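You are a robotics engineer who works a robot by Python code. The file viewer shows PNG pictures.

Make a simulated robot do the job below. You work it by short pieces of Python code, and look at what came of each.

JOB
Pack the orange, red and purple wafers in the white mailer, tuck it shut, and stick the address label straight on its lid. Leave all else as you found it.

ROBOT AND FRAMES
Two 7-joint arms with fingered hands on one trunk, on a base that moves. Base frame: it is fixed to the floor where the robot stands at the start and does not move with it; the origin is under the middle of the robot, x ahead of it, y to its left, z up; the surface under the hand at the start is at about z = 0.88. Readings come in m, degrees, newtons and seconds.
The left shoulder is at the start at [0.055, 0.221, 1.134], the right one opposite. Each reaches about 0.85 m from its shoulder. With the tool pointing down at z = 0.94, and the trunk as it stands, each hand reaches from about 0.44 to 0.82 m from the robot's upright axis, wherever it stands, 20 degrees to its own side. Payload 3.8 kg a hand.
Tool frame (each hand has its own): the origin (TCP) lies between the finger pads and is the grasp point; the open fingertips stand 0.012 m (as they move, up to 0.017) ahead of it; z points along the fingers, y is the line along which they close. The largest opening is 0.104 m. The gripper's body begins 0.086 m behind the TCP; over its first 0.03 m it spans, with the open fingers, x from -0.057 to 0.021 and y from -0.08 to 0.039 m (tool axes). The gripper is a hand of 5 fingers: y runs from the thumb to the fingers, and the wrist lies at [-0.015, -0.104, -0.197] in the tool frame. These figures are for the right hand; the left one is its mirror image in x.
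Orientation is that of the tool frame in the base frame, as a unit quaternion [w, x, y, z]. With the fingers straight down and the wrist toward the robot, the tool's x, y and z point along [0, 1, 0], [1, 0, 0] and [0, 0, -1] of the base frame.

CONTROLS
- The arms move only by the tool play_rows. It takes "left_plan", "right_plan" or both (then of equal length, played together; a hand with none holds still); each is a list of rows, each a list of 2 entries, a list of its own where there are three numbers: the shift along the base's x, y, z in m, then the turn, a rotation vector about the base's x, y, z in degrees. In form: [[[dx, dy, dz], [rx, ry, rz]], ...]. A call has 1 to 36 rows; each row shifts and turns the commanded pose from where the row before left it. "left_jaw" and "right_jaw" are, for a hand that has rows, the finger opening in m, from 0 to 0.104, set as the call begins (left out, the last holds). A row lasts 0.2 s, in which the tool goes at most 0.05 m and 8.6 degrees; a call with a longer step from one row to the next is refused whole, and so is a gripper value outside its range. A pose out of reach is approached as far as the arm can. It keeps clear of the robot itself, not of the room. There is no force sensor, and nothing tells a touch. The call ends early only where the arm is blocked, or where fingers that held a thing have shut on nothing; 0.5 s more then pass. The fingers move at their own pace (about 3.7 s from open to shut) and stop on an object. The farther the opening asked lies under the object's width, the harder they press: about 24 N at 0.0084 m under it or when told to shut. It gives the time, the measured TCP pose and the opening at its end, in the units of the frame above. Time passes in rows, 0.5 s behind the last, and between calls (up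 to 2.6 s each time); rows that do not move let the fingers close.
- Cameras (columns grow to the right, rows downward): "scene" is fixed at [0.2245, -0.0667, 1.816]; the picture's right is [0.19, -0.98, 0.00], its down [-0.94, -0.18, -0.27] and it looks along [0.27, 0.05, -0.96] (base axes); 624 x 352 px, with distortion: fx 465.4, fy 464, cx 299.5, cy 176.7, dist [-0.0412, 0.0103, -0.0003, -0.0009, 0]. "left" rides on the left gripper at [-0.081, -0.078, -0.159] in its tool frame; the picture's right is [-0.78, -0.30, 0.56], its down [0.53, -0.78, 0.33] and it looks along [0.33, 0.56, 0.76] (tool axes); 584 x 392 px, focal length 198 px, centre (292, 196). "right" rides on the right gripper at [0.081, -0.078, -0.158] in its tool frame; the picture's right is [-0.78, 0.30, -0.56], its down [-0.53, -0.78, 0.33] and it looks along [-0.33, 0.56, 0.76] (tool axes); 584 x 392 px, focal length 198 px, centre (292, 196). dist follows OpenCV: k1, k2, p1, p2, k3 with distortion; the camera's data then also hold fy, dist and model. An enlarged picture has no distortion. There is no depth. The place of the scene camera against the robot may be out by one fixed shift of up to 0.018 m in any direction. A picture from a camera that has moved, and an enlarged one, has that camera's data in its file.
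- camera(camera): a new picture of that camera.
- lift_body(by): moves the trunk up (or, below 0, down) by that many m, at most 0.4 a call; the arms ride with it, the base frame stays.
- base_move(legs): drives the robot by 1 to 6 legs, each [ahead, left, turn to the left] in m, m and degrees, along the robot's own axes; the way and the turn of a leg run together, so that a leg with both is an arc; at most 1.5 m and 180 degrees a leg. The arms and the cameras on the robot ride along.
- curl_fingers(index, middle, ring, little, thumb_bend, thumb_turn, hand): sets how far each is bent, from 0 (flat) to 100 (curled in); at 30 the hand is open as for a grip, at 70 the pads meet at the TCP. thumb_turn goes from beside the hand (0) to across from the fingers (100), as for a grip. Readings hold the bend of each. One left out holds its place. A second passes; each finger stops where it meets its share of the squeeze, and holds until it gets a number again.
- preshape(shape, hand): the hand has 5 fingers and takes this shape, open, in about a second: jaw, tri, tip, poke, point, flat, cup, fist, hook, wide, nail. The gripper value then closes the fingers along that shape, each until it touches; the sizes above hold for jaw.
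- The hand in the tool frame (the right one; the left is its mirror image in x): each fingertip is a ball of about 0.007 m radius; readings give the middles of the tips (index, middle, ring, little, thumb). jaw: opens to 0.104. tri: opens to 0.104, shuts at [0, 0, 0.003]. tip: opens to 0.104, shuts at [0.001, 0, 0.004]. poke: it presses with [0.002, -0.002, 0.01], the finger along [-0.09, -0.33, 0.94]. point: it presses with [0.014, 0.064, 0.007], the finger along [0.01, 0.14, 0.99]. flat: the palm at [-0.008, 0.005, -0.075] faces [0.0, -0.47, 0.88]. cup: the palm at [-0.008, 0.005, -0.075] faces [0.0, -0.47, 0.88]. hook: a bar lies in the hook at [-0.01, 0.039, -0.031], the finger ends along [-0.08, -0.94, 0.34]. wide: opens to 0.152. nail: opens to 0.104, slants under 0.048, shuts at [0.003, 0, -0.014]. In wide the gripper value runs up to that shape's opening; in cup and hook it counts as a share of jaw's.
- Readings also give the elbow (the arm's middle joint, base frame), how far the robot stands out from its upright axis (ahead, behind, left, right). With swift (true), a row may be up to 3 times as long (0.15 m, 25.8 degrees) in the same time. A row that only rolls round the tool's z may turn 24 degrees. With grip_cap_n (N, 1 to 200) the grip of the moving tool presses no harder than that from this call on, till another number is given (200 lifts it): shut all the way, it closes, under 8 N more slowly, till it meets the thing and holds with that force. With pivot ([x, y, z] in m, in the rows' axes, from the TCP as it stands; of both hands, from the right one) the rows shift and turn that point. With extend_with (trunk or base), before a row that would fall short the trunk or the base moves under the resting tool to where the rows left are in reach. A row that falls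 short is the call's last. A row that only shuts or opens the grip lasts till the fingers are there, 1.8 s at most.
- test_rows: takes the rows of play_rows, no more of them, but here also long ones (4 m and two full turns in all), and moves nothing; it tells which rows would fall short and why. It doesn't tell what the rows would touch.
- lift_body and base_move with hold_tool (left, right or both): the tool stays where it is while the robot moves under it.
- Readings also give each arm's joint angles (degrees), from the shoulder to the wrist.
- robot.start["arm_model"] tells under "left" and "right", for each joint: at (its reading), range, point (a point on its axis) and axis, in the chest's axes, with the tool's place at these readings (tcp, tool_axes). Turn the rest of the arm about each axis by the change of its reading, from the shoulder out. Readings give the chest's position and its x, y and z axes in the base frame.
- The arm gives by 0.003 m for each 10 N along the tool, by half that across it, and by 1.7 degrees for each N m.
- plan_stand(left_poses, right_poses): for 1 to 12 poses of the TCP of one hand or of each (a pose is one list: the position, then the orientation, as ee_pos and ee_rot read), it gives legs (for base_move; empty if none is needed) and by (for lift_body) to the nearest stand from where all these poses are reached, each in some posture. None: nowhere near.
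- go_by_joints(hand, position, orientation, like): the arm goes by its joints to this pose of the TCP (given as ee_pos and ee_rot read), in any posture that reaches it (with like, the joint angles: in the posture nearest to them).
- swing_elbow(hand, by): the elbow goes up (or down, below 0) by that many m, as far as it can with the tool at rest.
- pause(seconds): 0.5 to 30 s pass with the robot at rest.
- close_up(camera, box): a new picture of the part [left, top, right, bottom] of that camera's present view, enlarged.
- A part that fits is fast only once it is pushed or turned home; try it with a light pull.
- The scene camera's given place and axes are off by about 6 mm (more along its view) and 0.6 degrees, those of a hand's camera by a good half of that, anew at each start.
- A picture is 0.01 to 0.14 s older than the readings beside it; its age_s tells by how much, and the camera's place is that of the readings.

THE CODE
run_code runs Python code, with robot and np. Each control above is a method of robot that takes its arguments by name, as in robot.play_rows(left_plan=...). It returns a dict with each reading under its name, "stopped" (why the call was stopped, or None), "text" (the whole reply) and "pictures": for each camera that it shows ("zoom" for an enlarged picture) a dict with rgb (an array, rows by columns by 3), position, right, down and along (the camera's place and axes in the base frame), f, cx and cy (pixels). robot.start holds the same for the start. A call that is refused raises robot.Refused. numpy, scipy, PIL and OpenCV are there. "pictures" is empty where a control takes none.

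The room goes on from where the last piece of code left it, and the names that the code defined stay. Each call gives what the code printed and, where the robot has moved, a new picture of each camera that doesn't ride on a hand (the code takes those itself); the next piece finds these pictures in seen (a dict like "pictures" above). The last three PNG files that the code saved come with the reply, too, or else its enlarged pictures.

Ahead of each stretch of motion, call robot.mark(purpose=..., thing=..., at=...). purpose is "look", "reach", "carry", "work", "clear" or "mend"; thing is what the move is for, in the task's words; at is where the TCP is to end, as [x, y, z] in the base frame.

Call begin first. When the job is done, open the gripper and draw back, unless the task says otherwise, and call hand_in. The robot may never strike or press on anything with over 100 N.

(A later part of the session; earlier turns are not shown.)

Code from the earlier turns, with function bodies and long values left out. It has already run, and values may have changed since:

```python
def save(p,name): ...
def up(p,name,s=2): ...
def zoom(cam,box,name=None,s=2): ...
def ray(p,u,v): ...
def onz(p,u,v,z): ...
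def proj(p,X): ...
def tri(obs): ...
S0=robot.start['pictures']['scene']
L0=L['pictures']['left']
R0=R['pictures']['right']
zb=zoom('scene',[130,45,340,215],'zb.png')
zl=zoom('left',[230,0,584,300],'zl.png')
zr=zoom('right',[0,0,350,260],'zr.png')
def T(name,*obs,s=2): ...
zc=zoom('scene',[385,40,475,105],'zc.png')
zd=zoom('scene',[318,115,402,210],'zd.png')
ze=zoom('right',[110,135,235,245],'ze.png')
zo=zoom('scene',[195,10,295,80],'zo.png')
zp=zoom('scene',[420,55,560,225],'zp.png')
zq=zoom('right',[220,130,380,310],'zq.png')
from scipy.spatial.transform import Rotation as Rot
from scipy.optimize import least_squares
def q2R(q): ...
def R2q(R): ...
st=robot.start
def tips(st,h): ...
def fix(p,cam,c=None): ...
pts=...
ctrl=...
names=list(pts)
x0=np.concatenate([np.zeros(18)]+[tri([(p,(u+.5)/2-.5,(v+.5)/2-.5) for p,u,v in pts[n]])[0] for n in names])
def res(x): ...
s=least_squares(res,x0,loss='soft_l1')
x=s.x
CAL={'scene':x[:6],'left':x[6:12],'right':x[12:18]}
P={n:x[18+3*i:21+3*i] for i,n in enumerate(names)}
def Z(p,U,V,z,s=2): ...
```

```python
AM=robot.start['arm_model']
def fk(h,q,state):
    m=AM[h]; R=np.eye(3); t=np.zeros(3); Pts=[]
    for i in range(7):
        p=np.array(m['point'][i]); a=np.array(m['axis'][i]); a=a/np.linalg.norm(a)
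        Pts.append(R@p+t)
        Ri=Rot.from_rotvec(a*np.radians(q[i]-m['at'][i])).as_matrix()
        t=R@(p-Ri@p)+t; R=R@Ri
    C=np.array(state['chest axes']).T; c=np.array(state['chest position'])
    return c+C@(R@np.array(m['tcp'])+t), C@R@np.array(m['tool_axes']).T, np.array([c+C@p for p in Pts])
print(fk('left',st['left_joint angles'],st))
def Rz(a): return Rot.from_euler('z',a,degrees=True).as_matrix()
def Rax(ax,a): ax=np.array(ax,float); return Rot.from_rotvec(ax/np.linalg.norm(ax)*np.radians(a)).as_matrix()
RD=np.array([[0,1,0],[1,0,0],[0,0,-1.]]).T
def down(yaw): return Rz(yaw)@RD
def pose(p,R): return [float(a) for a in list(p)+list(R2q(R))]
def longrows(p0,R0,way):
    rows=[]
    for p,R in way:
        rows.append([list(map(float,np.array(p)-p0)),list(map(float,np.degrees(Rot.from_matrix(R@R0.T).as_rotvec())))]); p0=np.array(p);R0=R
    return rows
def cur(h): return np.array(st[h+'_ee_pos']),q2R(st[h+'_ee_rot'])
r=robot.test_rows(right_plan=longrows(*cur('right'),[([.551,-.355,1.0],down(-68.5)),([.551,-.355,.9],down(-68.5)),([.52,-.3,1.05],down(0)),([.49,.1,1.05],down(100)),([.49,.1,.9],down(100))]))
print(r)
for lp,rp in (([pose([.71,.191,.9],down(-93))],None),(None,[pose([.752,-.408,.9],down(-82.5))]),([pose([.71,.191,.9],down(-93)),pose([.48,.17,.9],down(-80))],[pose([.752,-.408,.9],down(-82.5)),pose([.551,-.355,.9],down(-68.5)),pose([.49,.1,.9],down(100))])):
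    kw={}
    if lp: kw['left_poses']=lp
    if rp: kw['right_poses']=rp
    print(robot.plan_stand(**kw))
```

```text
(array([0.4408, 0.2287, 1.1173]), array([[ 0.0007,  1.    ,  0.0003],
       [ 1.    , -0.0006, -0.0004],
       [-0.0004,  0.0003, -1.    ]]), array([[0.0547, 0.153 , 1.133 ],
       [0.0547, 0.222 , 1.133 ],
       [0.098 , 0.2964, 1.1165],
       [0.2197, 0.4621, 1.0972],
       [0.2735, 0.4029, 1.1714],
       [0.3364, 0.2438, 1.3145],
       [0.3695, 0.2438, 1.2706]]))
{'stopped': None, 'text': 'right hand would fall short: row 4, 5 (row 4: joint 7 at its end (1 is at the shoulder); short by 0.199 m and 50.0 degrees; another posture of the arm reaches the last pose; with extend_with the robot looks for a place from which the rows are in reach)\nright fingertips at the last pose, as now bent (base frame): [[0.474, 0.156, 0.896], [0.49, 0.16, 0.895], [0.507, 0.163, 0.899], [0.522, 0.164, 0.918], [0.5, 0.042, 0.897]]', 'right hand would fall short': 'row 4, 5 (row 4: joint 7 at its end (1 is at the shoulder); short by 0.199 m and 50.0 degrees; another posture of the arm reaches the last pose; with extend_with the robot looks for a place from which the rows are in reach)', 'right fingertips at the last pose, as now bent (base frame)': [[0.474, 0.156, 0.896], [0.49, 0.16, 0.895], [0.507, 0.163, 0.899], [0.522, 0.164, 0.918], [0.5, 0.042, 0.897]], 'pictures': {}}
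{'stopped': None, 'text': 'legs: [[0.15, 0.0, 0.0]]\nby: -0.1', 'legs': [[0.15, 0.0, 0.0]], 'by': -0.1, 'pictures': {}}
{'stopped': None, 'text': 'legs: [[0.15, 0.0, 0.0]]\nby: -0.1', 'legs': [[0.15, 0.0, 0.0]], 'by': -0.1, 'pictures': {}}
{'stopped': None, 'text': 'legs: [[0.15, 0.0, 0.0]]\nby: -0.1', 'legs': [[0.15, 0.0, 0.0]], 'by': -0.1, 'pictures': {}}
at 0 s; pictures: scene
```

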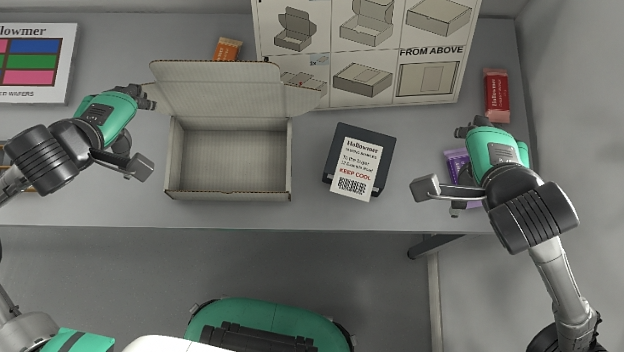

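```python
def zoom(cam,box,name=None,s=2):
    p=robot.close_up(camera=cam,box=[int(round(b)) for b in box])['pictures']['zoom']; p['cam']=cam
    if name: up(p,name,s)
    return p
z1=zoom('scene',[465,63,530,128],'z1.png'); z2=zoom('right',[235,208,305,278],'z2.png')
def ik(h,p,R,q0,state,it=60):
    q=np.array(q0,float); rg=np.array(AM[h]['range'])
    for k in range(it):
        p1,R1,_=fk(h,q,state); e=np.r_[np.array(p)-p1,.3*Rot.from_matrix(R@R1.T).as_rotvec()]
        if np.linalg.norm(e)<3e-4: break
        J=np.zeros((6,7))
        for i in range(7):
            d=q.copy(); d[i]+=.1; p2,R2,_=fk(h,d,state); J[:,i]=np.r_[p2-p1,.3*Rot.from_matrix(R2@R1.T).as_rotvec()]/np.radians(.1)
        free=np.ones(7)
        for _ in range(3):
            Jf=J*free; dq=np.degrees(Jf.T@np.linalg.solve(Jf@Jf.T+1e-4*np.eye(6),e))
            bad=((q+dq<rg[:,0]+1)&(dq<0))|((q+dq>rg[:,1]-1)&(dq>0))
            if not bad.any(): break
            free[bad]=0
        q=np.clip(q+np.clip(dq,-10,10),rg[:,0],rg[:,1])
    return q,np.linalg.norm(e)
def simway(h,way,state,q0=None,verbose=True):
    q=np.array(state[h+'_joint angles'] if q0 is None else q0); p0,R0,_=fk(h,q,state)
    for p,R in way:
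        rv=Rot.from_matrix(R@R0.T).as_rotvec(); n=int(max(np.linalg.norm(np.array(p)-p0)/.04,np.linalg.norm(rv)/.15))+1; em=0
        for k in range(1,n+1):
            q,e=ik(h,p0+(np.array(p)-p0)*k/n,Rot.from_rotvec(rv*k/n).as_matrix()@R0,q,state,15); em=max(em,e)
        p0,R0=np.array(p),R; J=fk(h,q,state)[2]
        if verbose: print(np.round(p,3),'q',np.round(q),'err %.3f'%em,'elb',np.round(J[3],2),'wr',np.round(J[5],2))
    return q
def stand(x,y,a,dz=0):
    s=dict(robot.start); s['chest position']=np.array([x,y,dz])+Rz(a)@np.array(robot.start['chest position']); s['chest axes']=(Rz(a)@np.array(robot.start['chest axes']).T).T; return s
for b in ((.15,.08,10,0),(.15,.08,10,.08)):
    s=stand(*b); print(b)
    simway('right',[([.551,-.355,1.0],down(-68.5)),([.551,-.355,.9],down(-68.5)),([.551,-.355,1.02],down(-68.5)),([.5,.06,1.0],down(-80)),([.5,.06,.9],down(-80)),([.49,.15,1.0],down(-80)),([.49,.15,.9],down(-80)),([.55,-.3,1.0],down(-80)),([.752,-.408,.9],down(-82.5))],s)
    simway('left',[([.68,.35,1.1],down(-60)),([.71,.2,1.0],down(-93)),([.71,.191,.9],down(-93)),([.68,.35,1.05],down(-80)),([.52,.40,1.05],down(-50)),([.48,.17,1.0],down(-80)),([.48,.17,.9],down(-80)),([.49,.12,1.0],down(10))],s)
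```

```text
(0.15, 0.08, 10, 0)
[ 0.551 -0.355  1.   ] q [  64.  119.  -50.  134. -109.   91.  -80.] err 0.000 elb [ 0.2  -0.41  1.22] wr [ 0.5  -0.26  1.2 ]
[ 0.551 -0.355  0.9  ] q [  57.  115.  -63.  135. -123.   81.  -68.] err 0.000 elb [ 0.23 -0.41  1.21] wr [ 0.5  -0.26  1.1 ]
[ 0.551 -0.355  1.02 ] q [  65.  119.  -47.  133. -107.   94.  -82.] err 0.000 elb [ 0.2  -0.41  1.22] wr [ 0.5  -0.26  1.22]
[0.5  0.06 1.  ] q [-44. 146.  74. 128. -66. 108.  -5.] err 0.056 elb [ 0.48 -0.23  1.28] wr [0.47 0.09 1.22]
[0.5  0.06 0.9 ] q [-44. 146.  67. 131. -69. 108.  -4.] err 0.112 elb [ 0.48 -0.23  1.28] wr [0.47 0.09 1.18]
[0.49 0.15 1.  ] q [-44. 146.  74. 124. -65. 108.  -8.] err 0.137 elb [ 0.47 -0.23  1.28] wr [0.48 0.1  1.23]
[0.49 0.15 0.9 ] q [-44. 146.  74. 129. -66. 108.  -4.] err 0.178 elb [ 0.47 -0.23  1.28] wr [0.46 0.09 1.22]
[ 0.55 -0.3   1.  ] q [  40.  114.  -25.  136. -101.  102.  -58.] err 0.145 elb [ 0.26 -0.4   1.24] wr [ 0.52 -0.2   1.2 ]
[ 0.752 -0.408  0.9  ] q [  50.   61.  -25.   80. -154.  104.  -94.] err 0.000 elb [ 0.4  -0.35  1.03] wr [ 0.72 -0.31  1.1 ]
[0.68 0.35 1.1 ] q [  85.   34.  -36.   77.   88. -100.  -32.] err 0.000 elb [0.38 0.5  1.1 ] wr [0.64 0.45 1.3 ]
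[0.71 0.2  1.  ] q [ 84.  12. -46.  59.  89. -98. -60.] err 0.000 elb [0.44 0.4  1.08] wr [0.73 0.3  1.2 ]
[0.71  0.191 0.9  ] q [ 75.  13. -49.  60.  85. -90. -65.] err 0.000 elb [0.43 0.4  1.03] wr [0.73 0.29 1.1 ]
[0.68 0.35 1.05] q [  83.   32.  -38.   69.   93. -104.  -54.] err 0.000 elb [0.39 0.49 1.08] wr [0.68 0.46 1.25]
[0.52 0.4  1.05] q [ 50.  72. -14. 119. 104. -86. -19.] err 0.000 elb [0.2  0.59 1.08] wr [0.46 0.49 1.25]
[0.48 0.17 1.  ] q [ 64.  39. -41. 130.  91. -89. -11.] err 0.000 elb [0.34 0.51 1.01] wr [0.48 0.28 1.2 ]
[0.48 0.17 0.9 ] q [ 50.  44. -47. 131.  79. -79. -20.] err 0.000 elb [0.29 0.52 0.98] wr [0.48 0.28 1.1 ]
[0.49 0.12 1.  ] q [  96.   21.  -75.  134.   61. -113.  102.] err 0.000 elb [0.43 0.44 1.13] wr [0.38 0.12 1.2 ]
(0.15, 0.08, 10, 0.08)
[ 0.551 -0.355  1.   ] q [  55.  117.  -58.  136. -119.   81.  -70.] err 0.000 elb [ 0.22 -0.41  1.3 ] wr [ 0.5  -0.26  1.2 ]
[ 0.551 -0.355  0.9  ] q [  47.  108.  -68.  131. -135.   75.  -58.] err 0.000 elb [ 0.26 -0.41  1.27] wr [ 0.5  -0.26  1.1 ]
[ 0.551 -0.355  1.02 ] q [  56.  119.  -55.  136. -116.   83.  -72.] err 0.000 elb [ 0.21 -0.4   1.31] wr [ 0.5  -0.26  1.22]
[0.5  0.06 1.  ] q [-57. 146.  72. 130. -77. 107.  -0.] err 0.063 elb [ 0.5  -0.23  1.31] wr [0.47 0.09 1.23]
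[0.5  0.06 0.9 ] q [-57. 146.  55. 132. -89.  88.   0.] err 0.090 elb [ 0.5  -0.23  1.3 ] wr [0.48 0.06 1.15]
[0.49 0.15 1.  ] q [-57. 146.  67. 130. -81.  91.  -1.] err 0.137 elb [ 0.5  -0.23  1.31] wr [0.48 0.09 1.21]
[0.49 0.15 0.9 ] q [-57. 146.  60. 132. -86.  85.  -0.] err 0.156 elb [ 0.5  -0.23  1.3 ] wr [0.47 0.07 1.17]
[ 0.55 -0.3   1.  ] q [ -23.   85.   28.  131. -126.  112.  -58.] err 0.125 elb [ 0.31 -0.41  1.19] wr [ 0.55 -0.19  1.18]
[ 0.752 -0.408  0.9  ] q [ -57.  119.   33.   76. -107.   69.  -67.] err 0.000 elb [ 0.44 -0.34  1.25] wr [ 0.72 -0.31  1.1 ]
[0.68 0.35 1.1 ] q [ 75.  38. -37.  83.  87. -92. -34.] err 0.000 elb [0.36 0.51 1.14] wr [0.64 0.45 1.3 ]
[0.71 0.2  1.  ] q [ 76.  14. -49.  61.  87. -92. -65.] err 0.000 elb [0.43 0.4  1.12] wr [0.73 0.3  1.2 ]
[0.71  0.191 0.9  ] q [ 69.  12. -52.  55.  84. -84. -72.] err 0.000 elb [0.42 0.39 1.08] wr [0.73 0.29 1.1 ]
[0.68 0.35 1.05] q [ 74.  35. -40.  73.  92. -97. -58.] err 0.000 elb [0.37 0.5  1.13] wr [0.68 0.46 1.25]
[0.52 0.4  1.05] q [ 34.  82. -16. 123. 105. -68. -26.] err 0.000 elb [0.16 0.6  1.18] wr [0.46 0.49 1.25]
[0.48 0.17 1.  ] q [ 52.  43. -45. 131.  81. -82. -18.] err 0.000 elb [0.3  0.52 1.06] wr [0.48 0.28 1.2 ]
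[0.48 0.17 0.9 ] q [ 41.  45. -51. 126.  71. -71. -28.] err 0.000 elb [0.26 0.52 1.03] wr [0.48 0.28 1.1 ]
[0.49 0.12 1.  ] q [  80.   22.  -81.  135.   41. -113.   98.] err 0.000 elb [0.41 0.44 1.13] wr [0.38 0.12 1.2 ]
at 0 s; pictures: z1.png, z2.png
```

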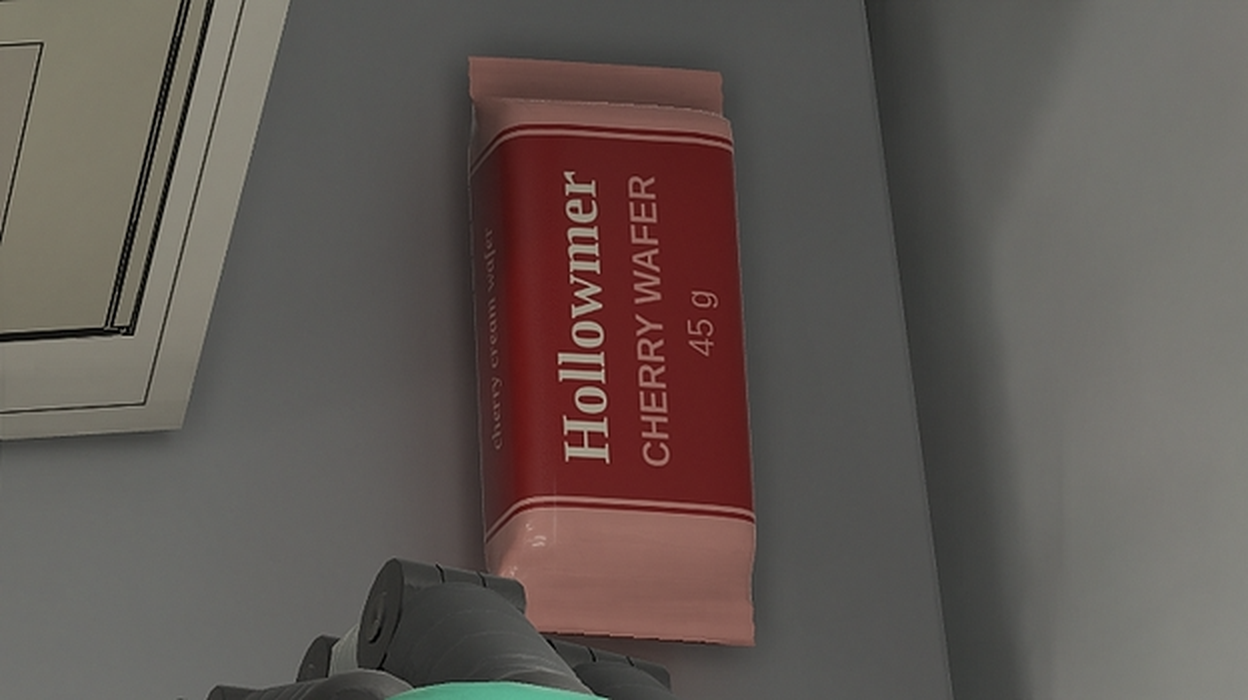

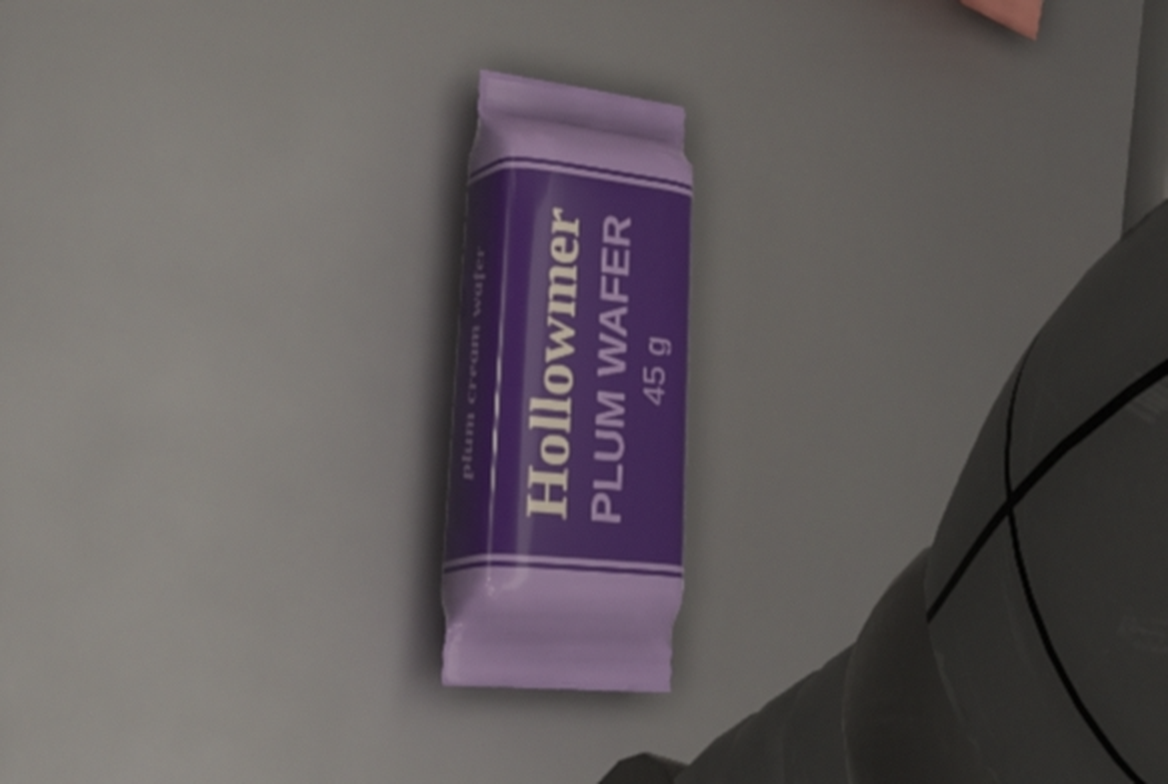

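```python
def _ang(a,u,v):
    u=u-a*(a@u); v=v-a*(a@v); return np.degrees(np.arctan2(a@np.cross(u,v),u@v))
def _two(a1,a2,u,v):
    d=a1@a2; al=(d*(a2@u)-a1@v)/(d*d-1); be=(d*(a1@v)-a2@u)/(d*d-1); c=np.cross(a1,a2)
    g=(u@u-al*al-be*be-2*al*be*d)/(c@c)
    if g<0: return []
    out=[]
    for s_ in (1,-1):
        z=al*a1+be*a2+s_*np.sqrt(g)*c; out.append((_ang(a1,z,v),_ang(a2,u,z)))
    return out
def _three(a1,a2,a3,R):
    out=[]
    for t1,t2 in _two(a1,a2,a3,R@a3):
        R3=Rax(a2,-t2)@Rax(a1,-t1)@R; w=np.cross(a3,a2); out.append((t1,t2,_ang(a3,w,R3@w)))
    return out
def allik(h,p,R,state,step=10,branch=None):
    m=AM[h]; Pt=np.array(m['point']); Ax=np.array(m['axis']); Ax/=np.linalg.norm(Ax,axis=1)[:,None]; rg=np.array(m['range']); at=np.array(m['at'])
    C=np.array(state['chest axes']).T; c=np.array(state['chest position'])
    Rt=C.T@R@np.array(m['tool_axes']); W=C.T@(np.array(p)-c)+Rt@(Pt[5]-np.array(m['tcp'])); S=Pt[1]; D=np.linalg.norm(W-S)
    qs=np.linspace(18,144,64); ds=[np.linalg.norm(Pt[3]+Rax(Ax[3],q-at[3])@(Pt[5]-Pt[3])-S) for q in qs]
    if D>ds[0] or D<ds[-1]: return []
    q4=np.interp(-D,-np.array(ds),qs); R4=Rax(Ax[3],q4-at[3]); w0=Pt[3]+R4@(Pt[5]-Pt[3])-S
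    R0=Rot.align_vectors([W-S],[w0])[0].as_matrix(); out=[]
    br=np.sign(state[h+'_joint angles'][5]) if branch is None else branch
    for sw in range(0,360,step):
        Rs=Rax(W-S,sw)@R0
        for a in _three(Ax[0],Ax[1],Ax[2],Rs):
            for b in _three(Ax[4],Ax[5],Ax[6],R4.T@Rs.T@Rt):
                q=(at+np.r_[a,q4-at[3],b]+180)%360-180
                if np.all(q>=rg[:,0]) and np.all(q<=rg[:,1]) and (br==0 or np.sign(q[5])==br): out.append(q)
    return out
def rep(h,p,R,state,label='',**k):
    sol=[q for q in allik(h,p,R,state,**k) if q[0]>0 and q[2]<30]
    if not sol: print(label,np.round(p,3),'NONE'); return
    E=np.array([fk(h,q,state)[2][3] for q in sol]); o=np.argsort(E[:,2])
    print(label,np.round(p,3),len(sol),*['\n     %s %s'%(np.round(sol[i]),np.round(E[i],2)) for i in (o[0],o[len(o)//2],o[-1])])
import warnings; warnings.filterwarnings('ignore')
s=stand(.15,.08,10,0.05)
rep('right',[.551,-.355,.9],down(-68.5),s,'pur')
rep('right',[.752,-.408,.9],down(-82.5),s,'red')
for yaw in (-80,10):
  for p in ([.5,.07,.9],[.5,.07,1.0],[.49,.15,.9],[.49,.15,1.0]): rep('right',p,down(yaw),s,str(yaw))
```

```text
pur [ 0.551 -0.355  0.9  ] 10 
     [ 158.  136. -146.  133. -163.  106. -103.] [ 0.2  -0.35  1.  ] 
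     [  73.  109.  -86.  133. -134.   82.  -67.] [ 0.23 -0.42  1.21] 
     [   4.  131.  -36.  133. -122.   55.  -44.] [ 0.32 -0.35  1.36]
red [ 0.752 -0.408  0.9  ] 10 
     [  45.   17.   26.   78.  145.   95. -129.] [ 0.44 -0.19  0.98] 
     [  56.   67.  -46.   78. -143.   94.  -84.] [ 0.4  -0.36  1.11] 
     [ 123.   65. -139.   78. -111.   76.  -70.] [ 0.42 -0.36  1.22]
-80 [0.5  0.07 0.9 ] 8 
     [ 102.   18. -107.  115.  -89.  111.    8.] [ 0.54 -0.14  1.19] 
     [ 133.   -0. -131.  115.  -65.   80.    1.] [ 0.49 -0.06  1.33] 
     [ 151.  -20. -143.  115.  -42.   60.  -14.] [0.4  0.02 1.38]
-80 [0.5  0.07 1.  ] 8 
     [ 117.   19. -102.  118.  -74.  114.    6.] [ 0.52 -0.15  1.26] 
     [ 150.    4. -127.  118.  -52.   85.   -9.] [ 0.44 -0.09  1.4 ] 
     [ 169.  -15. -139.  118.  -30.   69.  -28.] [ 0.34 -0.02  1.44]
-80 [0.49 0.15 0.9 ] 7 
     [  99.    3. -104.  100.  -87.  113.    9.] [ 0.53 -0.06  1.17] 
     [ 121.   -7. -121.  100.  -68.   92.    4.] [ 0.5  -0.02  1.28] 
     [ 141.  -21. -134.  100.  -45.   74.   -8.] [0.43 0.03 1.34]
-80 [0.49 0.15 1.  ] 7 
     [ 122.    2. -105.  103.  -67.  109.    4.] [ 0.51 -0.06  1.29] 
     [ 144.   -8. -122.  103.  -49.   90.   -7.] [ 0.44 -0.03  1.37] 
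     [ 164.  -23. -134.  103.  -26.   77.  -25.] [0.34 0.03 1.41]
10 [0.5  0.07 0.9 ] NONE
10 [0.5  0.07 1.  ] NONE
10 [0.49 0.15 0.9 ] 15 
     [   7.   -1.  -48.  134.  151.  105. -147.] [ 0.25 -0.1   0.89] 
     [ 102.   23. -109.  134. -135.   91.  -63.] [ 0.53 -0.17  1.19] 
     [ 157.  -16. -136.  134. -115.   39.  -27.] [0.38 0.   1.41]
10 [0.49 0.15 1.  ] 9 
     [  85.   24.  -78.  137. -132.  113.  -82.] [ 0.53 -0.17  1.12] 
     [ 127.   23. -106.  137. -110.   83.  -64.] [ 0.5  -0.17  1.31] 
     [ 163.    6. -126.  137.  -93.   48.  -56.] [ 0.39 -0.11  1.44]
at 0 s; pictures: none, as the robot has not moved
```

```python
for b in ((0,0,0,0),(0.0,0.03,10,0.0)):
    s=stand(*b); print('=====',b)
    for yaw in (-80,10,100):
        for p in ([.5,.075,.9],[.5,.075,1.0]): rep('right',p,down(yaw),s,str(yaw))
def tilt(R,a): return R@Rax([0,1,0],a)
Rr=tilt(down(-82.5),18); print(Rr[:,2])
rep('right',[.745,-.409,.9],Rr,st,'red')
Rp=tilt(down(-80),18)
rep('right',[.5,.075,.9],Rp,st,'redplace');rep('right',[.5,.075,1.0],Rp,st,'redplace')
r=robot.test_rows(right_plan=longrows(*cur('right'),[([.735,-.409,.97],Rr),([.745,-.409,.9],Rr),([.7,-.4,1.0],Rr),([.52,-.2,1.01],Rp),([.5,.075,1.0],Rp),([.5,.075,.9],Rp)])); print(r['text'])
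r=robot.test_rows(right_plan=longrows(*cur('right'),[([.551,-.355,1.0],down(-68.5)),([.551,-.355,.9],down(-68.5)),([.54,-.3,1.01],down(-70)),([.5,.075,1.0],down(-80)),([.5,.075,.9],down(-80)),([.5,.075,1.0],down(-80)),([.55,-.3,1.01],Rr),([.735,-.409,.97],Rr),([.745,-.409,.9],Rr),([.68,-.39,1.0],Rr),([.49,.116,1.01],tilt(down(10),18)),([.49,.116,.925],tilt(down(10),18))])); print(r['text'])
```

```text
===== (0, 0, 0, 0)
-80 [0.5   0.075 0.9  ] 4 
     [ 104.  -14. -104.   57.  -96.  112.  -32.] [ 0.33 -0.12  1.15] 
     [ 114.  -18. -119.   57.  -78.  103.  -32.] [ 0.32 -0.1   1.19] 
     [ 118.  -21. -126.   57.  -70.   98.  -34.] [ 0.31 -0.09  1.2 ]
-80 [0.5   0.075 1.   ] 3 
     [ 122.  -16. -110.   56.  -78.  112.  -37.] [ 0.31 -0.11  1.23] 
     [ 126.  -18. -118.   56.  -70.  108.  -38.] [ 0.3  -0.1   1.24] 
     [ 131.  -21. -125.   56.  -61.  104.  -40.] [ 0.29 -0.09  1.26]
10 [0.5   0.075 0.9  ] 14 
     [  33.  -19.  -33.  103.  162.   98. -161.] [ 0.19 -0.11  0.9 ] 
     [ 111.   15. -108.  103. -120.   67.  -92.] [ 0.34 -0.27  1.19] 
     [ 150.  -15. -145.  103.  -88.   25.  -78.] [ 0.25 -0.13  1.33]
10 [0.5   0.075 1.   ] 14 
     [  69.    3.  -51.  102. -155.  109. -130.] [ 0.32 -0.21  1.  ] 
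     [ 124.   16. -105.  102. -104.   69.  -99.] [ 0.32 -0.27  1.25] 
     [ 164.  -12. -143.  102.  -54.   27. -109.] [ 0.2  -0.14  1.38]
100 [0.5   0.075 0.9  ] 16 
     [  50.  -17.  -15.   79. -144.  110.  118.] [ 0.26 -0.13  0.94] 
     [ 87.  19. -79.  79. -76.  67. 134.] [ 0.34 -0.29  1.08] 
     [ 130.    2. -143.   79.    6.   43.   94.] [ 0.32 -0.21  1.26]
100 [0.5   0.075 1.   ] 15 
     [  65.  -10.  -22.   78. -126.  112.  132.] [ 0.31 -0.16  1.  ] 
     [ 99.  19. -80.  78. -67.  72. 137.] [ 0.34 -0.29  1.14] 
     [ 141.    2. -143.   78.   10.   52.   98.] [ 0.29 -0.21  1.31]
===== (0.0, 0.03, 10, 0.0)
-80 [0.5   0.075 0.9  ] 6 
     [ 109.    6. -109.   79.  -89.  109.  -21.] [ 0.38 -0.13  1.18] 
     [ 127.   -4. -132.   79.  -66.   92.  -25.] [ 0.35 -0.09  1.25] 
     [ 136.  -14. -146.   79.  -49.   82.  -32.] [ 0.31 -0.05  1.28]
-80 [0.5   0.075 1.   ] 6 
     [ 122.    6. -108.   78.  -80.  114.  -26.] [ 0.36 -0.13  1.24] 
     [ 139.   -3. -131.   78.  -58.   98.  -33.] [ 0.32 -0.1   1.3 ] 
     [ 148.  -13. -145.   78.  -42.   89.  -40.] [ 0.28 -0.06  1.33]
10 [0.5   0.075 0.9  ] 13 
     [  28.  -11.  -23.  116.  163.  103. -164.] [ 0.2  -0.09  0.87] 
     [  94.   37.  -91.  116. -132.   82.  -98.] [ 0.36 -0.29  1.11] 
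     [ 145.   11. -144.  116. -108.   40.  -71.] [ 0.31 -0.18  1.33]
10 [0.5   0.075 1.   ] 12 
     [  62.   17.  -41.  115. -154.  115. -130.] [ 0.34 -0.2   0.98] 
     [ 118.   37.  -98.  115. -112.   79.  -98.] [ 0.35 -0.28  1.21] 
     [ 160.   13. -142.  115.  -84.   40.  -92.] [ 0.26 -0.2   1.37]
100 [0.5   0.075 0.9  ] 14 
     [  45.    1.  -13.   94. -131.  112.  126.] [ 0.28 -0.14  0.91] 
     [ 83.  40. -75.  94. -78.  66. 138.] [ 0.35 -0.3   1.07] 
     [ 134.   24. -144.   94.   -8.   38.  100.] [ 0.35 -0.23  1.27]
100 [0.5   0.075 1.   ] 13 
     [  60.    9.  -20.   93. -114.  112.  141.] [ 0.34 -0.17  0.97] 
     [ 97.  40. -77.  93. -69.  72. 142.] [ 0.36 -0.3   1.13] 
     [ 146.   23. -145.   93.   -4.   48.  104.] [ 0.31 -0.24  1.32]
[ 0.3064  0.0403 -0.9511]
red [ 0.745 -0.409  0.9  ] 15 
     [ 77.   9.   0.  33. 151.  75. -98.] [ 0.33 -0.27  1.05] 
     [  89.   25.  -71.   33. -145.   75.  -80.] [ 0.33 -0.32  1.09] 
     [ 109.   19. -146.   33.  -80.   58.  -73.] [ 0.34 -0.3   1.16]
redplace [0.5   0.075 0.9  ] 5 
     [ 103.   -8. -102.   76. -109.  110.  -13.] [ 0.34 -0.15  1.14] 
     [ 115.  -12. -115.   76.  -92.   99.  -11.] [ 0.33 -0.13  1.2 ] 
     [ 127.  -19. -128.   76.  -76.   87.  -12.] [ 0.3  -0.1   1.24]
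redplace [0.5   0.075 1.   ] 6 
     [ 116.   -7. -100.   76.  -98.  113.  -17.] [ 0.33 -0.15  1.21] 
     [ 135.  -14. -119.   76.  -74.   96.  -18.] [ 0.29 -0.12  1.28] 
     [ 146.  -21. -131.   76.  -58.   85.  -23.] [ 0.25 -0.09  1.31]
every row is in reach
right fingertips at the last pose, as now bent (base frame): [[0.516, 0.019, 0.898], [0.501, 0.016, 0.892], [0.484, 0.013, 0.89], [0.464, 0.011, 0.904], [0.49, 0.134, 0.897]]
right hand would fall short: row 4, 5, 6 (row 4: the arm would meet the other arm; short by 0.01 m and 0.0 degrees; another posture of the arm reaches the last pose; with extend_with the robot looks for a place from which the rows are in reach)
right fingertips at the last pose, as now bent (base frame): [[0.546, 0.133, 0.923], [0.549, 0.117, 0.917], [0.552, 0.1, 0.915], [0.554, 0.08, 0.929], [0.432, 0.107, 0.922]]
at 0 s; pictures: scene
```

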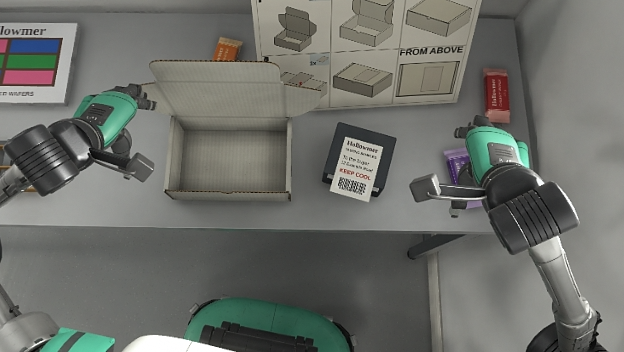

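```python
from scipy.ndimage import gaussian_filter1d
CMD={h:cur(h) for h in ('left','right')}
def dense(h,way,v,w,blend):
    p0,R0=CMD[h]; Ps=[p0]; Qs=[Rot.from_matrix(R0).as_quat()]
    for p,R in way:
        p=np.array(p,float); rv=Rot.from_matrix(R@R0.T).as_rotvec()
        n=max(1,int(round(20*max(np.linalg.norm(p-p0)/v,np.degrees(np.linalg.norm(rv))/w))))
        for k in range(1,n+1):
            Ps.append(p0+(p-p0)*k/n); q=(Rot.from_rotvec(rv*k/n)*Rot.from_matrix(R0)).as_quat(); Qs.append(q if q@Qs[-1]>0 else -q)
        p0,R0=p,R
    X=np.c_[Ps,Qs]
    if blend>0 and len(way)>1:
        m=int(80*blend)+1; X=gaussian_filter1d(np.pad(X,((m,m),(0,0)),mode='reflect',reflect_type='odd'),20*blend,axis=0)[m:-m]
    return X
def ease(n):
    s=np.ones(n)
    if n>=3: s[0]=s[-1]=.45
    if n>=6: s[0]=s[-1]=.3; s[1]=s[-2]=.7
    return np.cumsum(s)/s.sum()
def plan(left=None,right=None,v=.04,w=7.5,blend=.5):
    D={h:dense(h,way,v,w,blend) for h,way in (('left',left),('right',right)) if way}
    Lm=max((len(X)-1)/20 for X in D.values()); n=int(np.ceil(Lm+(2 if Lm>3.5 else 1.1 if Lm>1.5 else 0))); out={}
    for h,X in D.items():
        t=ease(n)*(len(X)-1); Y=np.array([np.interp(t,np.arange(len(X)),X[:,j]) for j in range(7)]).T
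        out[h]=[(y[:3],Rot.from_quat(y[3:]).as_matrix()) for y in Y]
    return out
def test(pl,start=None):
    r=robot.test_rows(**{h+'_plan':longrows(*CMD[h],pl[h]) for h in pl}); return r['text'].split('\n')[0] if 'every row' in r['text'] else '\n'.join(l for l in r['text'].split('\n') if 'fingertips' not in l)
def upd(r):
    global st
    st=dict(st); st.update({k:v for k,v in r.items() if k!='pictures'})
def show(hs=('left','right')):
    print('t',st['time'],'stopped',st['stopped'])
    for h in hs:
        p,R=cur(h); print(h,p,'err',np.round(p-CMD[h][0],4),'%.1f deg'%np.degrees(Rot.from_matrix(R@CMD[h][1].T).magnitude()),'w',st[h+'_width'],'q',st[h+'_joint angles'],'elb',st[h+'_elbow'])
def play(pl,check=True,**kw):
    n=len(next(iter(pl.values())))
    for i in range(0,n,36):
        part={h:pl[h][i:i+36] for h in pl}
        if check:
            t=test(part)
            if 'every row' not in t: raise Exception(t)
        r=robot.play_rows(**{h+'_plan':longrows(*CMD[h],part[h]) for h in part},**(kw if i==0 else {})); upd(r)
        for h in part: CMD[h]=part[h][-1]
        if r['stopped']:
            show(); print(r['text'])
            for h in part: CMD[h]=cur(h)
            raise Exception('stopped')
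    show(list(pl)); return r
def go(left=None,right=None,v=.04,w=7.5,blend=.5,**kw): return play(plan(left,right,v,w,blend),**kw)
def mark(purpose,thing,at): robot.mark(purpose=purpose,thing=thing,at=[float(a) for a in at])
def cam(c,name=None,s=2):
    p=robot.camera(camera=c)['pictures'][c]; p['cam']=c
    if name: up(p,name,s)
    return p
Rpur=tilt(down(-69),20); ppur=np.array([.5597,-.351,.904])
mark('reach','purple wafer',ppur)
go(right=[(ppur+[0,0,.075],Rpur)],left=[([.47,.39,1.07],down(-50))],right_jaw=.078,left_jaw=.078)
R1=cam('right','r.png'); L1=cam('left','l.png')
```

```text
t 2.9 stopped None
left [0.4706 0.3921 1.0698] err [ 0.0006  0.0021 -0.0002] 0.2 deg w 0.0796 q [56.8, 76.9, -18.0, 95.2, 105.1, -90.5, -32.9] elb [0.1286, 0.5016, 1.1034]
right [ 0.5595 -0.3495  0.9752] err [-0.0002  0.0015 -0.0038] 0.3 deg w 0.0795 q [70.5, 65.0, -53.0, 112.3, -138.6, 98.8, -70.3] elb [0.1891, -0.4776, 1.0812]
at 3 s; pictures: scene, r.png, l.png
```

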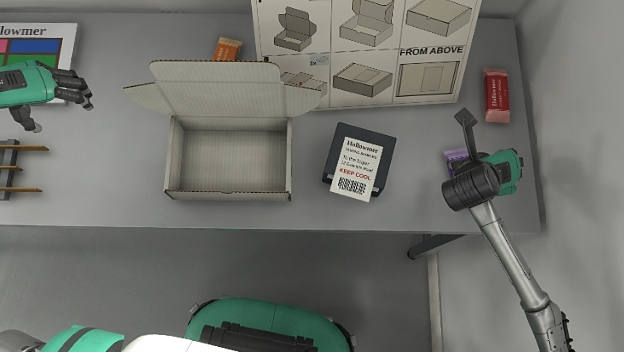

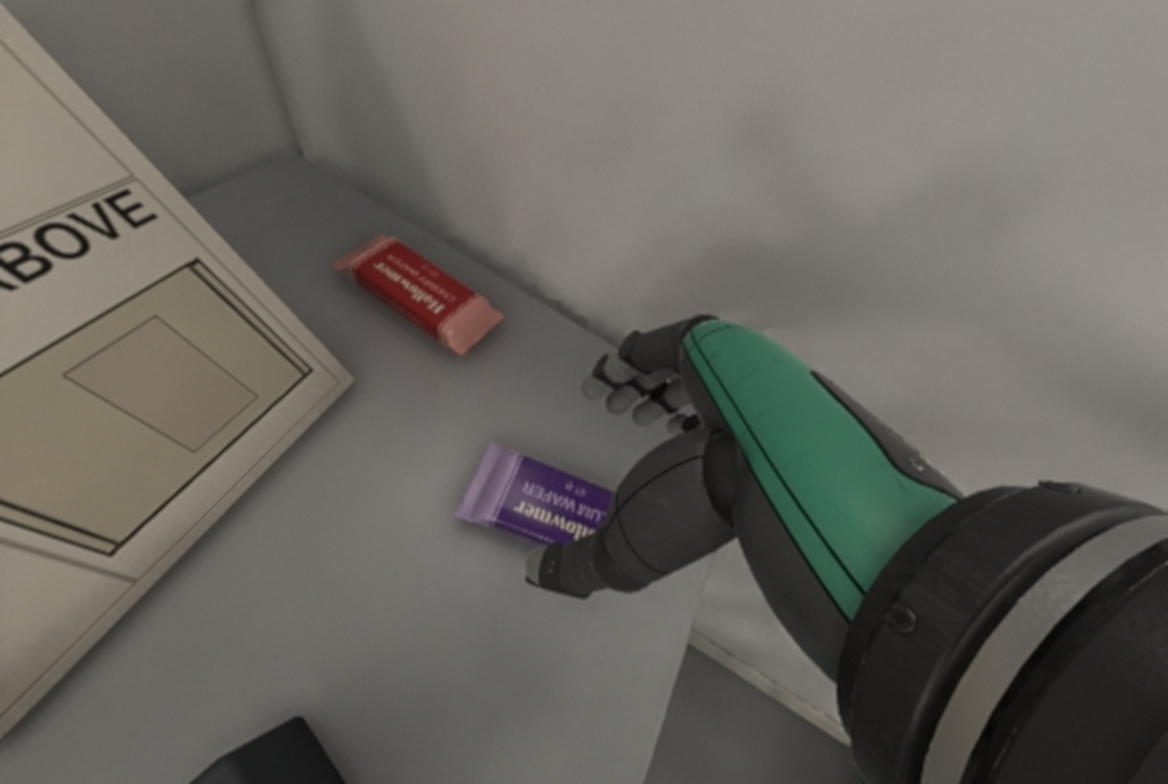

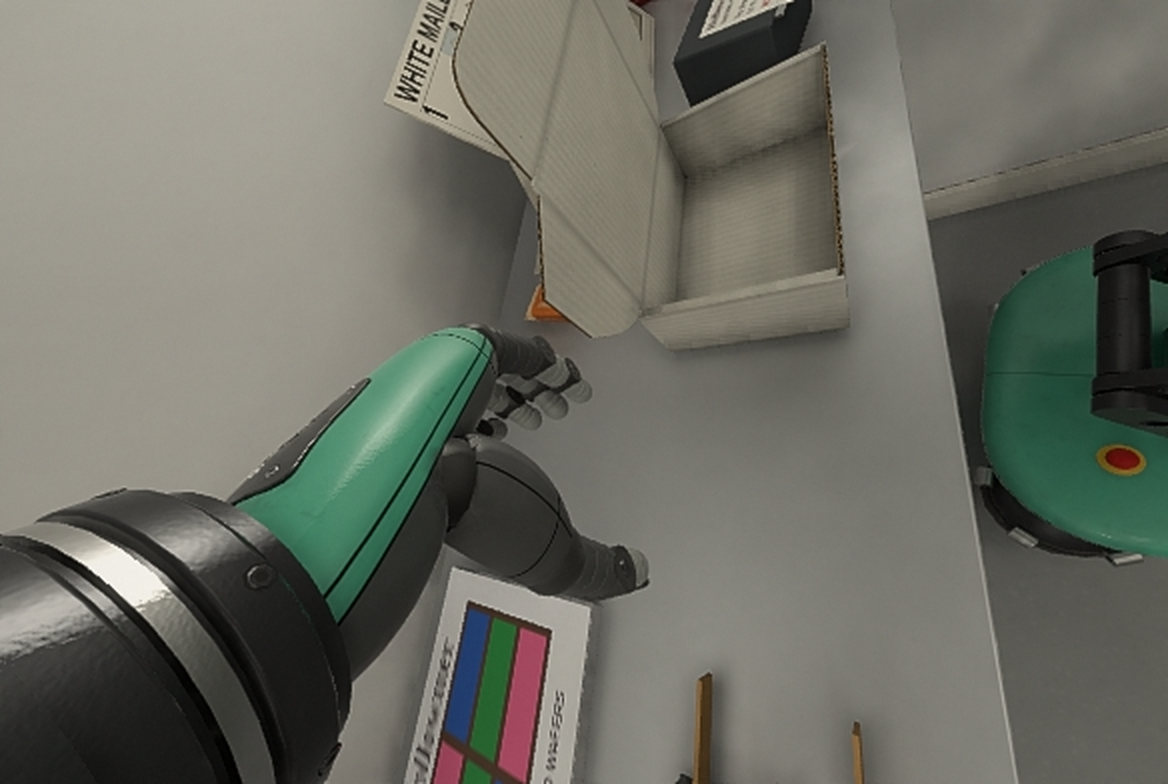

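```python
zr1=zoom('right',[150,105,330,285],'a.png'); zl1=zoom('left',[210,0,450,185],'b.png'); zs1=zoom('scene',[115,50,335,210],'c.png')
print(st['right_fingertips'], st['stands out'], st['chest position'])
print(R1['position'], zr1['position'])
```

```text
[[0.0057, 0.0447, 0.0044], [-0.011, 0.0456, 0.0041], [-0.027, 0.0466, -0.0002], [-0.0415, 0.0445, -0.0131], [0.0001, -0.0472, 0.0032]] [0.592, 0.316, 0.566, 0.552] [0.0153, 0.0001, 1.139]
[ 0.5516 -0.2691  1.1526] [ 0.5516 -0.2691  1.1526]
at 3 s; pictures: a.png, b.png, c.png
```

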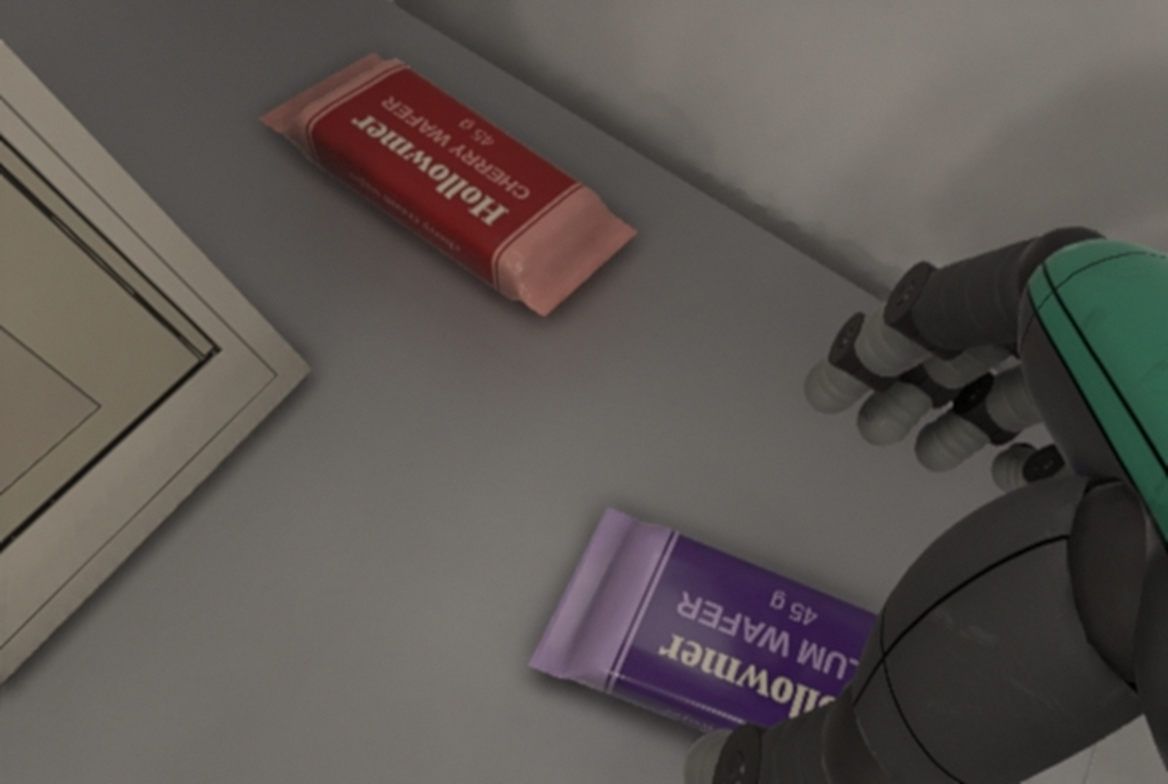

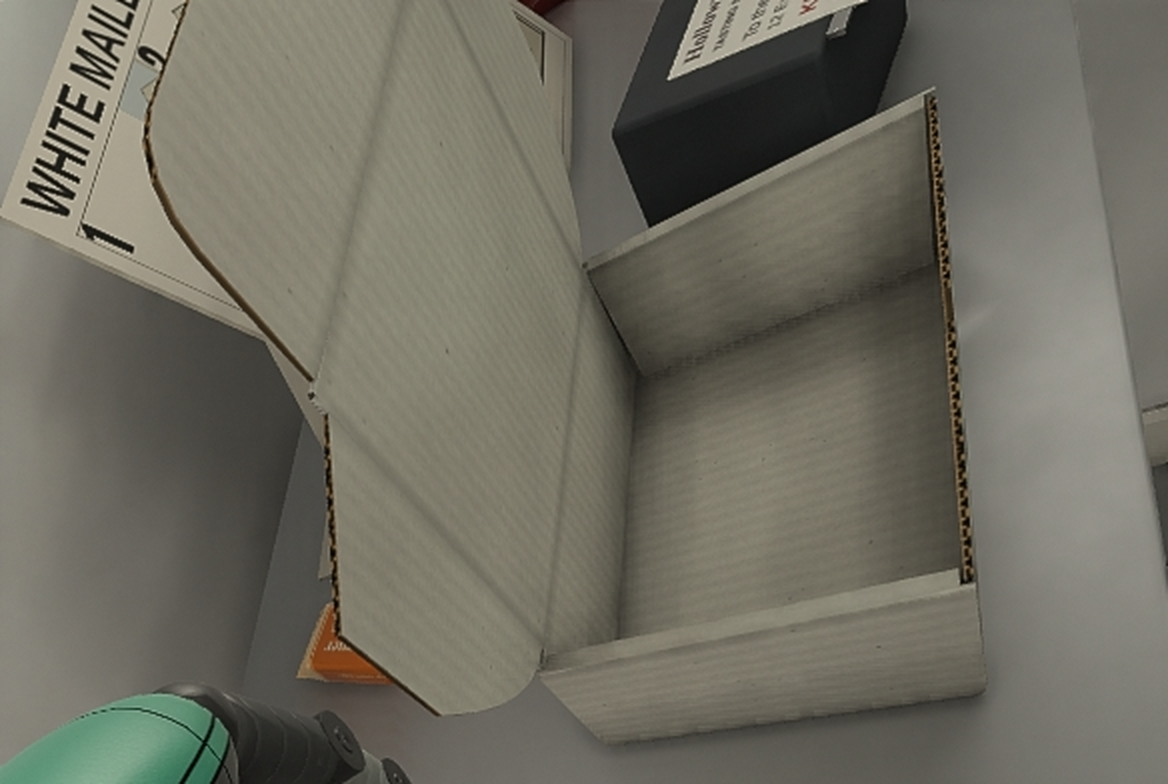

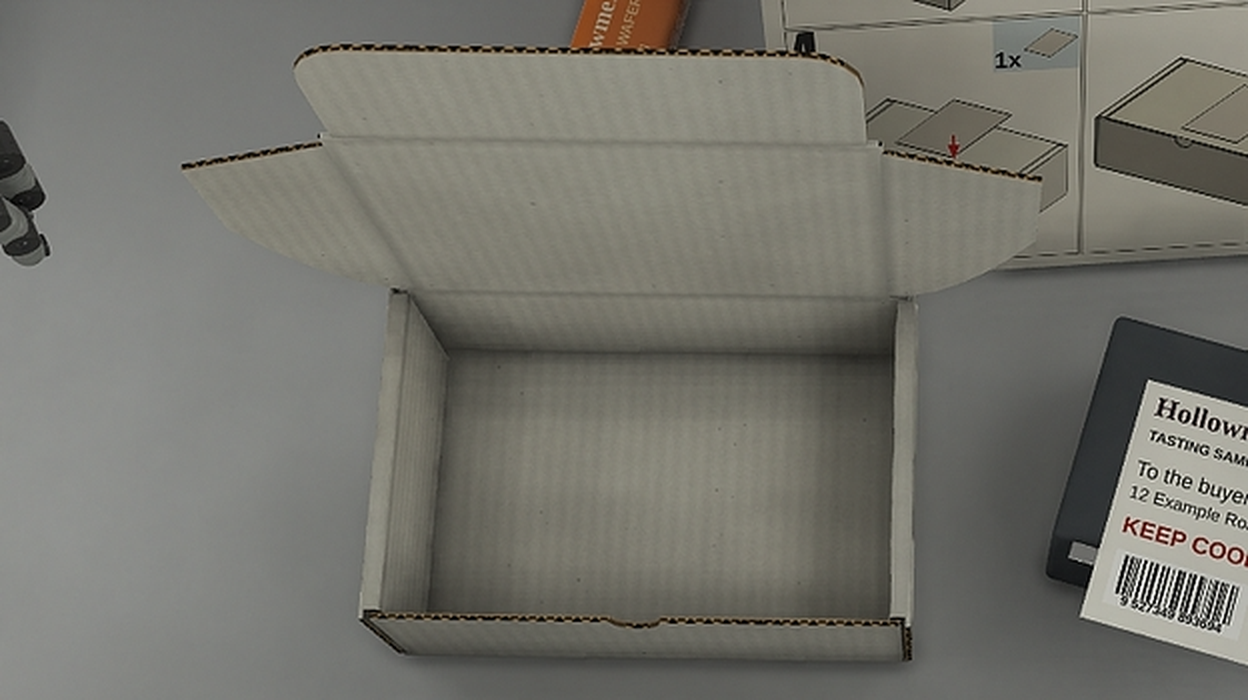

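```python
pts['FR']+= [(zl1,935,88)]; pts['FL']+=[(zl1,975,586)]; pts['BL']+=[(zl1,541,673)]; pts['BR']+=[(zl1,585,261)]; pts['lidTL']+=[(zl1,310,397)]; pts['lTL']+=[(zl1,668,79)]
pts['wingL']=[(zs1,181,167),(zl1,339,635)]
pts['FLb']=[(zs1,397,653),(zl1,985,692)]
pts['purTL']=[(zp,478,397),(z2,481,69),(zr1,529,664)]
pts['purTR']=[(z2,686,107),(zr1,610,507)]
pts['redBR']=[(z1,755,645),(z2,1036,40),(zr1,638,232)]
pts['redTL']=[(z1,469,57),(zq,600,175),(zr1,259,120)]
pts['redTR']=[(z1,721,72),(zr1,376,53)]
pts['redBL']=[(zq,567,323),(zr1,544,317)]
pts['redg']=[(z1,703,299),(zr1,465,124)]
pts['purg']=[(z2,657,347),(zr1,779,600)]
pts['cardBR']+=[(zr1,312,370)]
pts['orTL']=[(zo,380,269),(zl1,296,678)]
pts['cardTL']=[(zl,373,47),(zl1,0,216)]
def bundle(eq):
    global CAL,P
    names=list(pts)
    x0=np.concatenate([CAL['scene'],CAL['left'],CAL['right']]+[tri([(fix(p,p['cam']),(u+.5)/2-.5,(v+.5)/2-.5) for p,u,v in pts[n]])[0] for n in names])
    def res(x):
        c={'scene':x[:6],'left':x[6:12],'right':x[12:18]}; P={n:x[18+3*i:21+3*i] for i,n in enumerate(names)}
        r=[x[:3]/.012,x[3:6]/.008,x[6:9]/.002,x[9:12]/.004,x[12:15]/.002,x[15:18]/.004]; fx={}
        def g(p):
            if id(p) not in fx: fx[id(p)]=fix(p,p['cam'],c[p['cam']])
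            return fx[id(p)]
        for n in names:
            for p,u,v in pts[n]:
                q=g(p); dist=np.linalg.norm(P[n]-q['position'])
                r.append((proj(q,P[n])-[(u+.5)/2-.5,(v+.5)/2-.5])/p['f']*dist/.001)
        for p,u,v,X in ctrl:
            r.append((proj(g(p),X)-[(u+.5)/2-.5,(v+.5)/2-.5])/p['f']*np.linalg.norm(X-p['position'])/.002)
        for a,b in eq: r.append([(P[a][2]-P[b][2])/.001])
        return np.concatenate(r)
    s=least_squares(res,x0,loss='soft_l1'); x=s.x
    CAL={'scene':x[:6],'left':x[6:12],'right':x[12:18]}; print(CAL, s.cost)
    P={n:x[18+3*i:21+3*i] for i,n in enumerate(names)}
    for n in names: print(n,P[n])
ctrl+=[(zr1,831,386,tips(st,'right')[0]),(zr1,883,419,tips(st,'right')[1]),(zr1,941,446,tips(st,'right')[2])]
EQ=(('FR','FL'),('FR','BR'),('FR','BL'),('lidTR','lidTL'),('lTL','lTR'),('lBL','lBR'),('purTL','redBR'),('redTL','redBR'),('FLb','FRb'))
bundle(EQ)
def T(name,*obs,s=2):
    X,r=tri([(fix(p,p['cam']),(u+.5)/s-.5,(v+.5)/s-.5) for p,u,v in obs]); print(name,X,np.round(r,4)); return X
print([Z(z2,*a,P['purTL'][2]) for a in [(481,69),(686,107),(671,692),(443,685)]])
print('base front',Z(L1,985,375,.3),Z(L1,1093,330,.45),Z(L1,1093,330,.3))
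```

```text
{'scene': array([ 0.0039, -0.006 ,  0.0111, -0.0014,  0.0031,  0.0013]), 'left': array([-0.0002, -0.0024,  0.0004, -0.0015, -0.0046, -0.0012]), 'right': array([-0.0005,  0.0003,  0.0016, -0.0029, -0.0004,  0.0036])} 15.969546658493616
FR [ 0.435  -0.0141  0.9551]
FL [0.3942 0.2206 0.9553]
BR [0.5871 0.0111 0.9549]
BL [0.5456 0.2471 0.9551]
lidTR [0.5843 0.0244 1.1049]
wingR [ 0.5957 -0.0379  1.0751]
lidTL [0.5478 0.2357 1.1045]
lTL [ 0.5665 -0.0979  0.9571]
lTR [ 0.5586 -0.1739  0.9571]
lBR [ 0.4455 -0.1626  0.9557]
lBL [ 0.453  -0.0867  0.9557]
purTL [ 0.5989 -0.3066  0.8935]
redBR [ 0.6889 -0.441   0.8936]
redTL [ 0.8087 -0.3737  0.8936]
cardBR [ 0.7171 -0.325   0.8881]
FRb [ 0.4357 -0.0141  0.8856]
wingL [0.5363 0.2987 1.0758]
FLb [0.3939 0.2227 0.8856]
purTR [ 0.6165 -0.3544  0.8957]
redTR [ 0.8144 -0.4254  0.8945]
redBL [ 0.6817 -0.388   0.8955]
redg [ 0.7546 -0.4191  0.9085]
purg [ 0.5582 -0.365   0.9046]
orTL [0.7733 0.2125 0.8941]
cardTL [0.7571 0.1187 1.1457]
[array([ 0.5989, -0.3063,  0.8935]), array([ 0.6177, -0.3553,  0.8935]), array([ 0.4978, -0.4006,  0.8935]), array([ 0.4792, -0.352 ,  0.8935])]
base front [0.2409 0.0232 0.3   ] [0.1572 0.0095 0.45  ] [ 0.1185 -0.0651  0.3   ]
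at 3 s; pictures: none, as the robot has not moved
```

```python
r=robot.camera(camera='right'); print(r.keys(), r['text'])
OFF={}
for h,p in (('left',L0),('right',R0)):
    Rt=q2R(robot.start[h+'_ee_rot']); OFF[h]=(Rt.T@(p['position']-np.array(robot.start[h+'_ee_pos'])),Rt.T@np.array([p['right'],p['down'],p['along']]).T)
print(OFF)
def sync(*hs):
    for h in hs: CMD[h]=(cur(h)[0],CMD[h][1])
CMD['right']=(np.array([.5597,-.35,.976]),CMD['right'][1])
ppur=np.array([.5578,-.350,.902])
mark('reach','purple wafer',ppur)
go(right=[(ppur,Rpur)],v=.025)
zr2=zoom('right',[230,130,400,330],'a.png')
```

```text
dict_keys(['stopped', 'text', 'taken', 'pictures']) taken
{'left': (array([-0.0801, -0.0783, -0.1594]), array([[-0.7766,  0.5339,  0.3344],
       [-0.2965, -0.7781,  0.5538],
       [ 0.5558,  0.331 ,  0.7626]])), 'right': (array([ 0.082 , -0.0789, -0.1567]), array([[-0.7763, -0.5343, -0.3347],
       [ 0.2956, -0.7774,  0.5552],
       [-0.5568,  0.332 ,  0.7614]]))}
t 4.4 stopped None
right [ 0.5574 -0.3512  0.9043] err [-0.0004 -0.0012  0.0023] 0.3 deg w 0.0795 q [63.2, 66.1, -56.9, 112.2, -144.0, 91.0, -65.0] elb [0.1776, -0.4764, 1.0632]
at 4 s; pictures: scene, a.png
```

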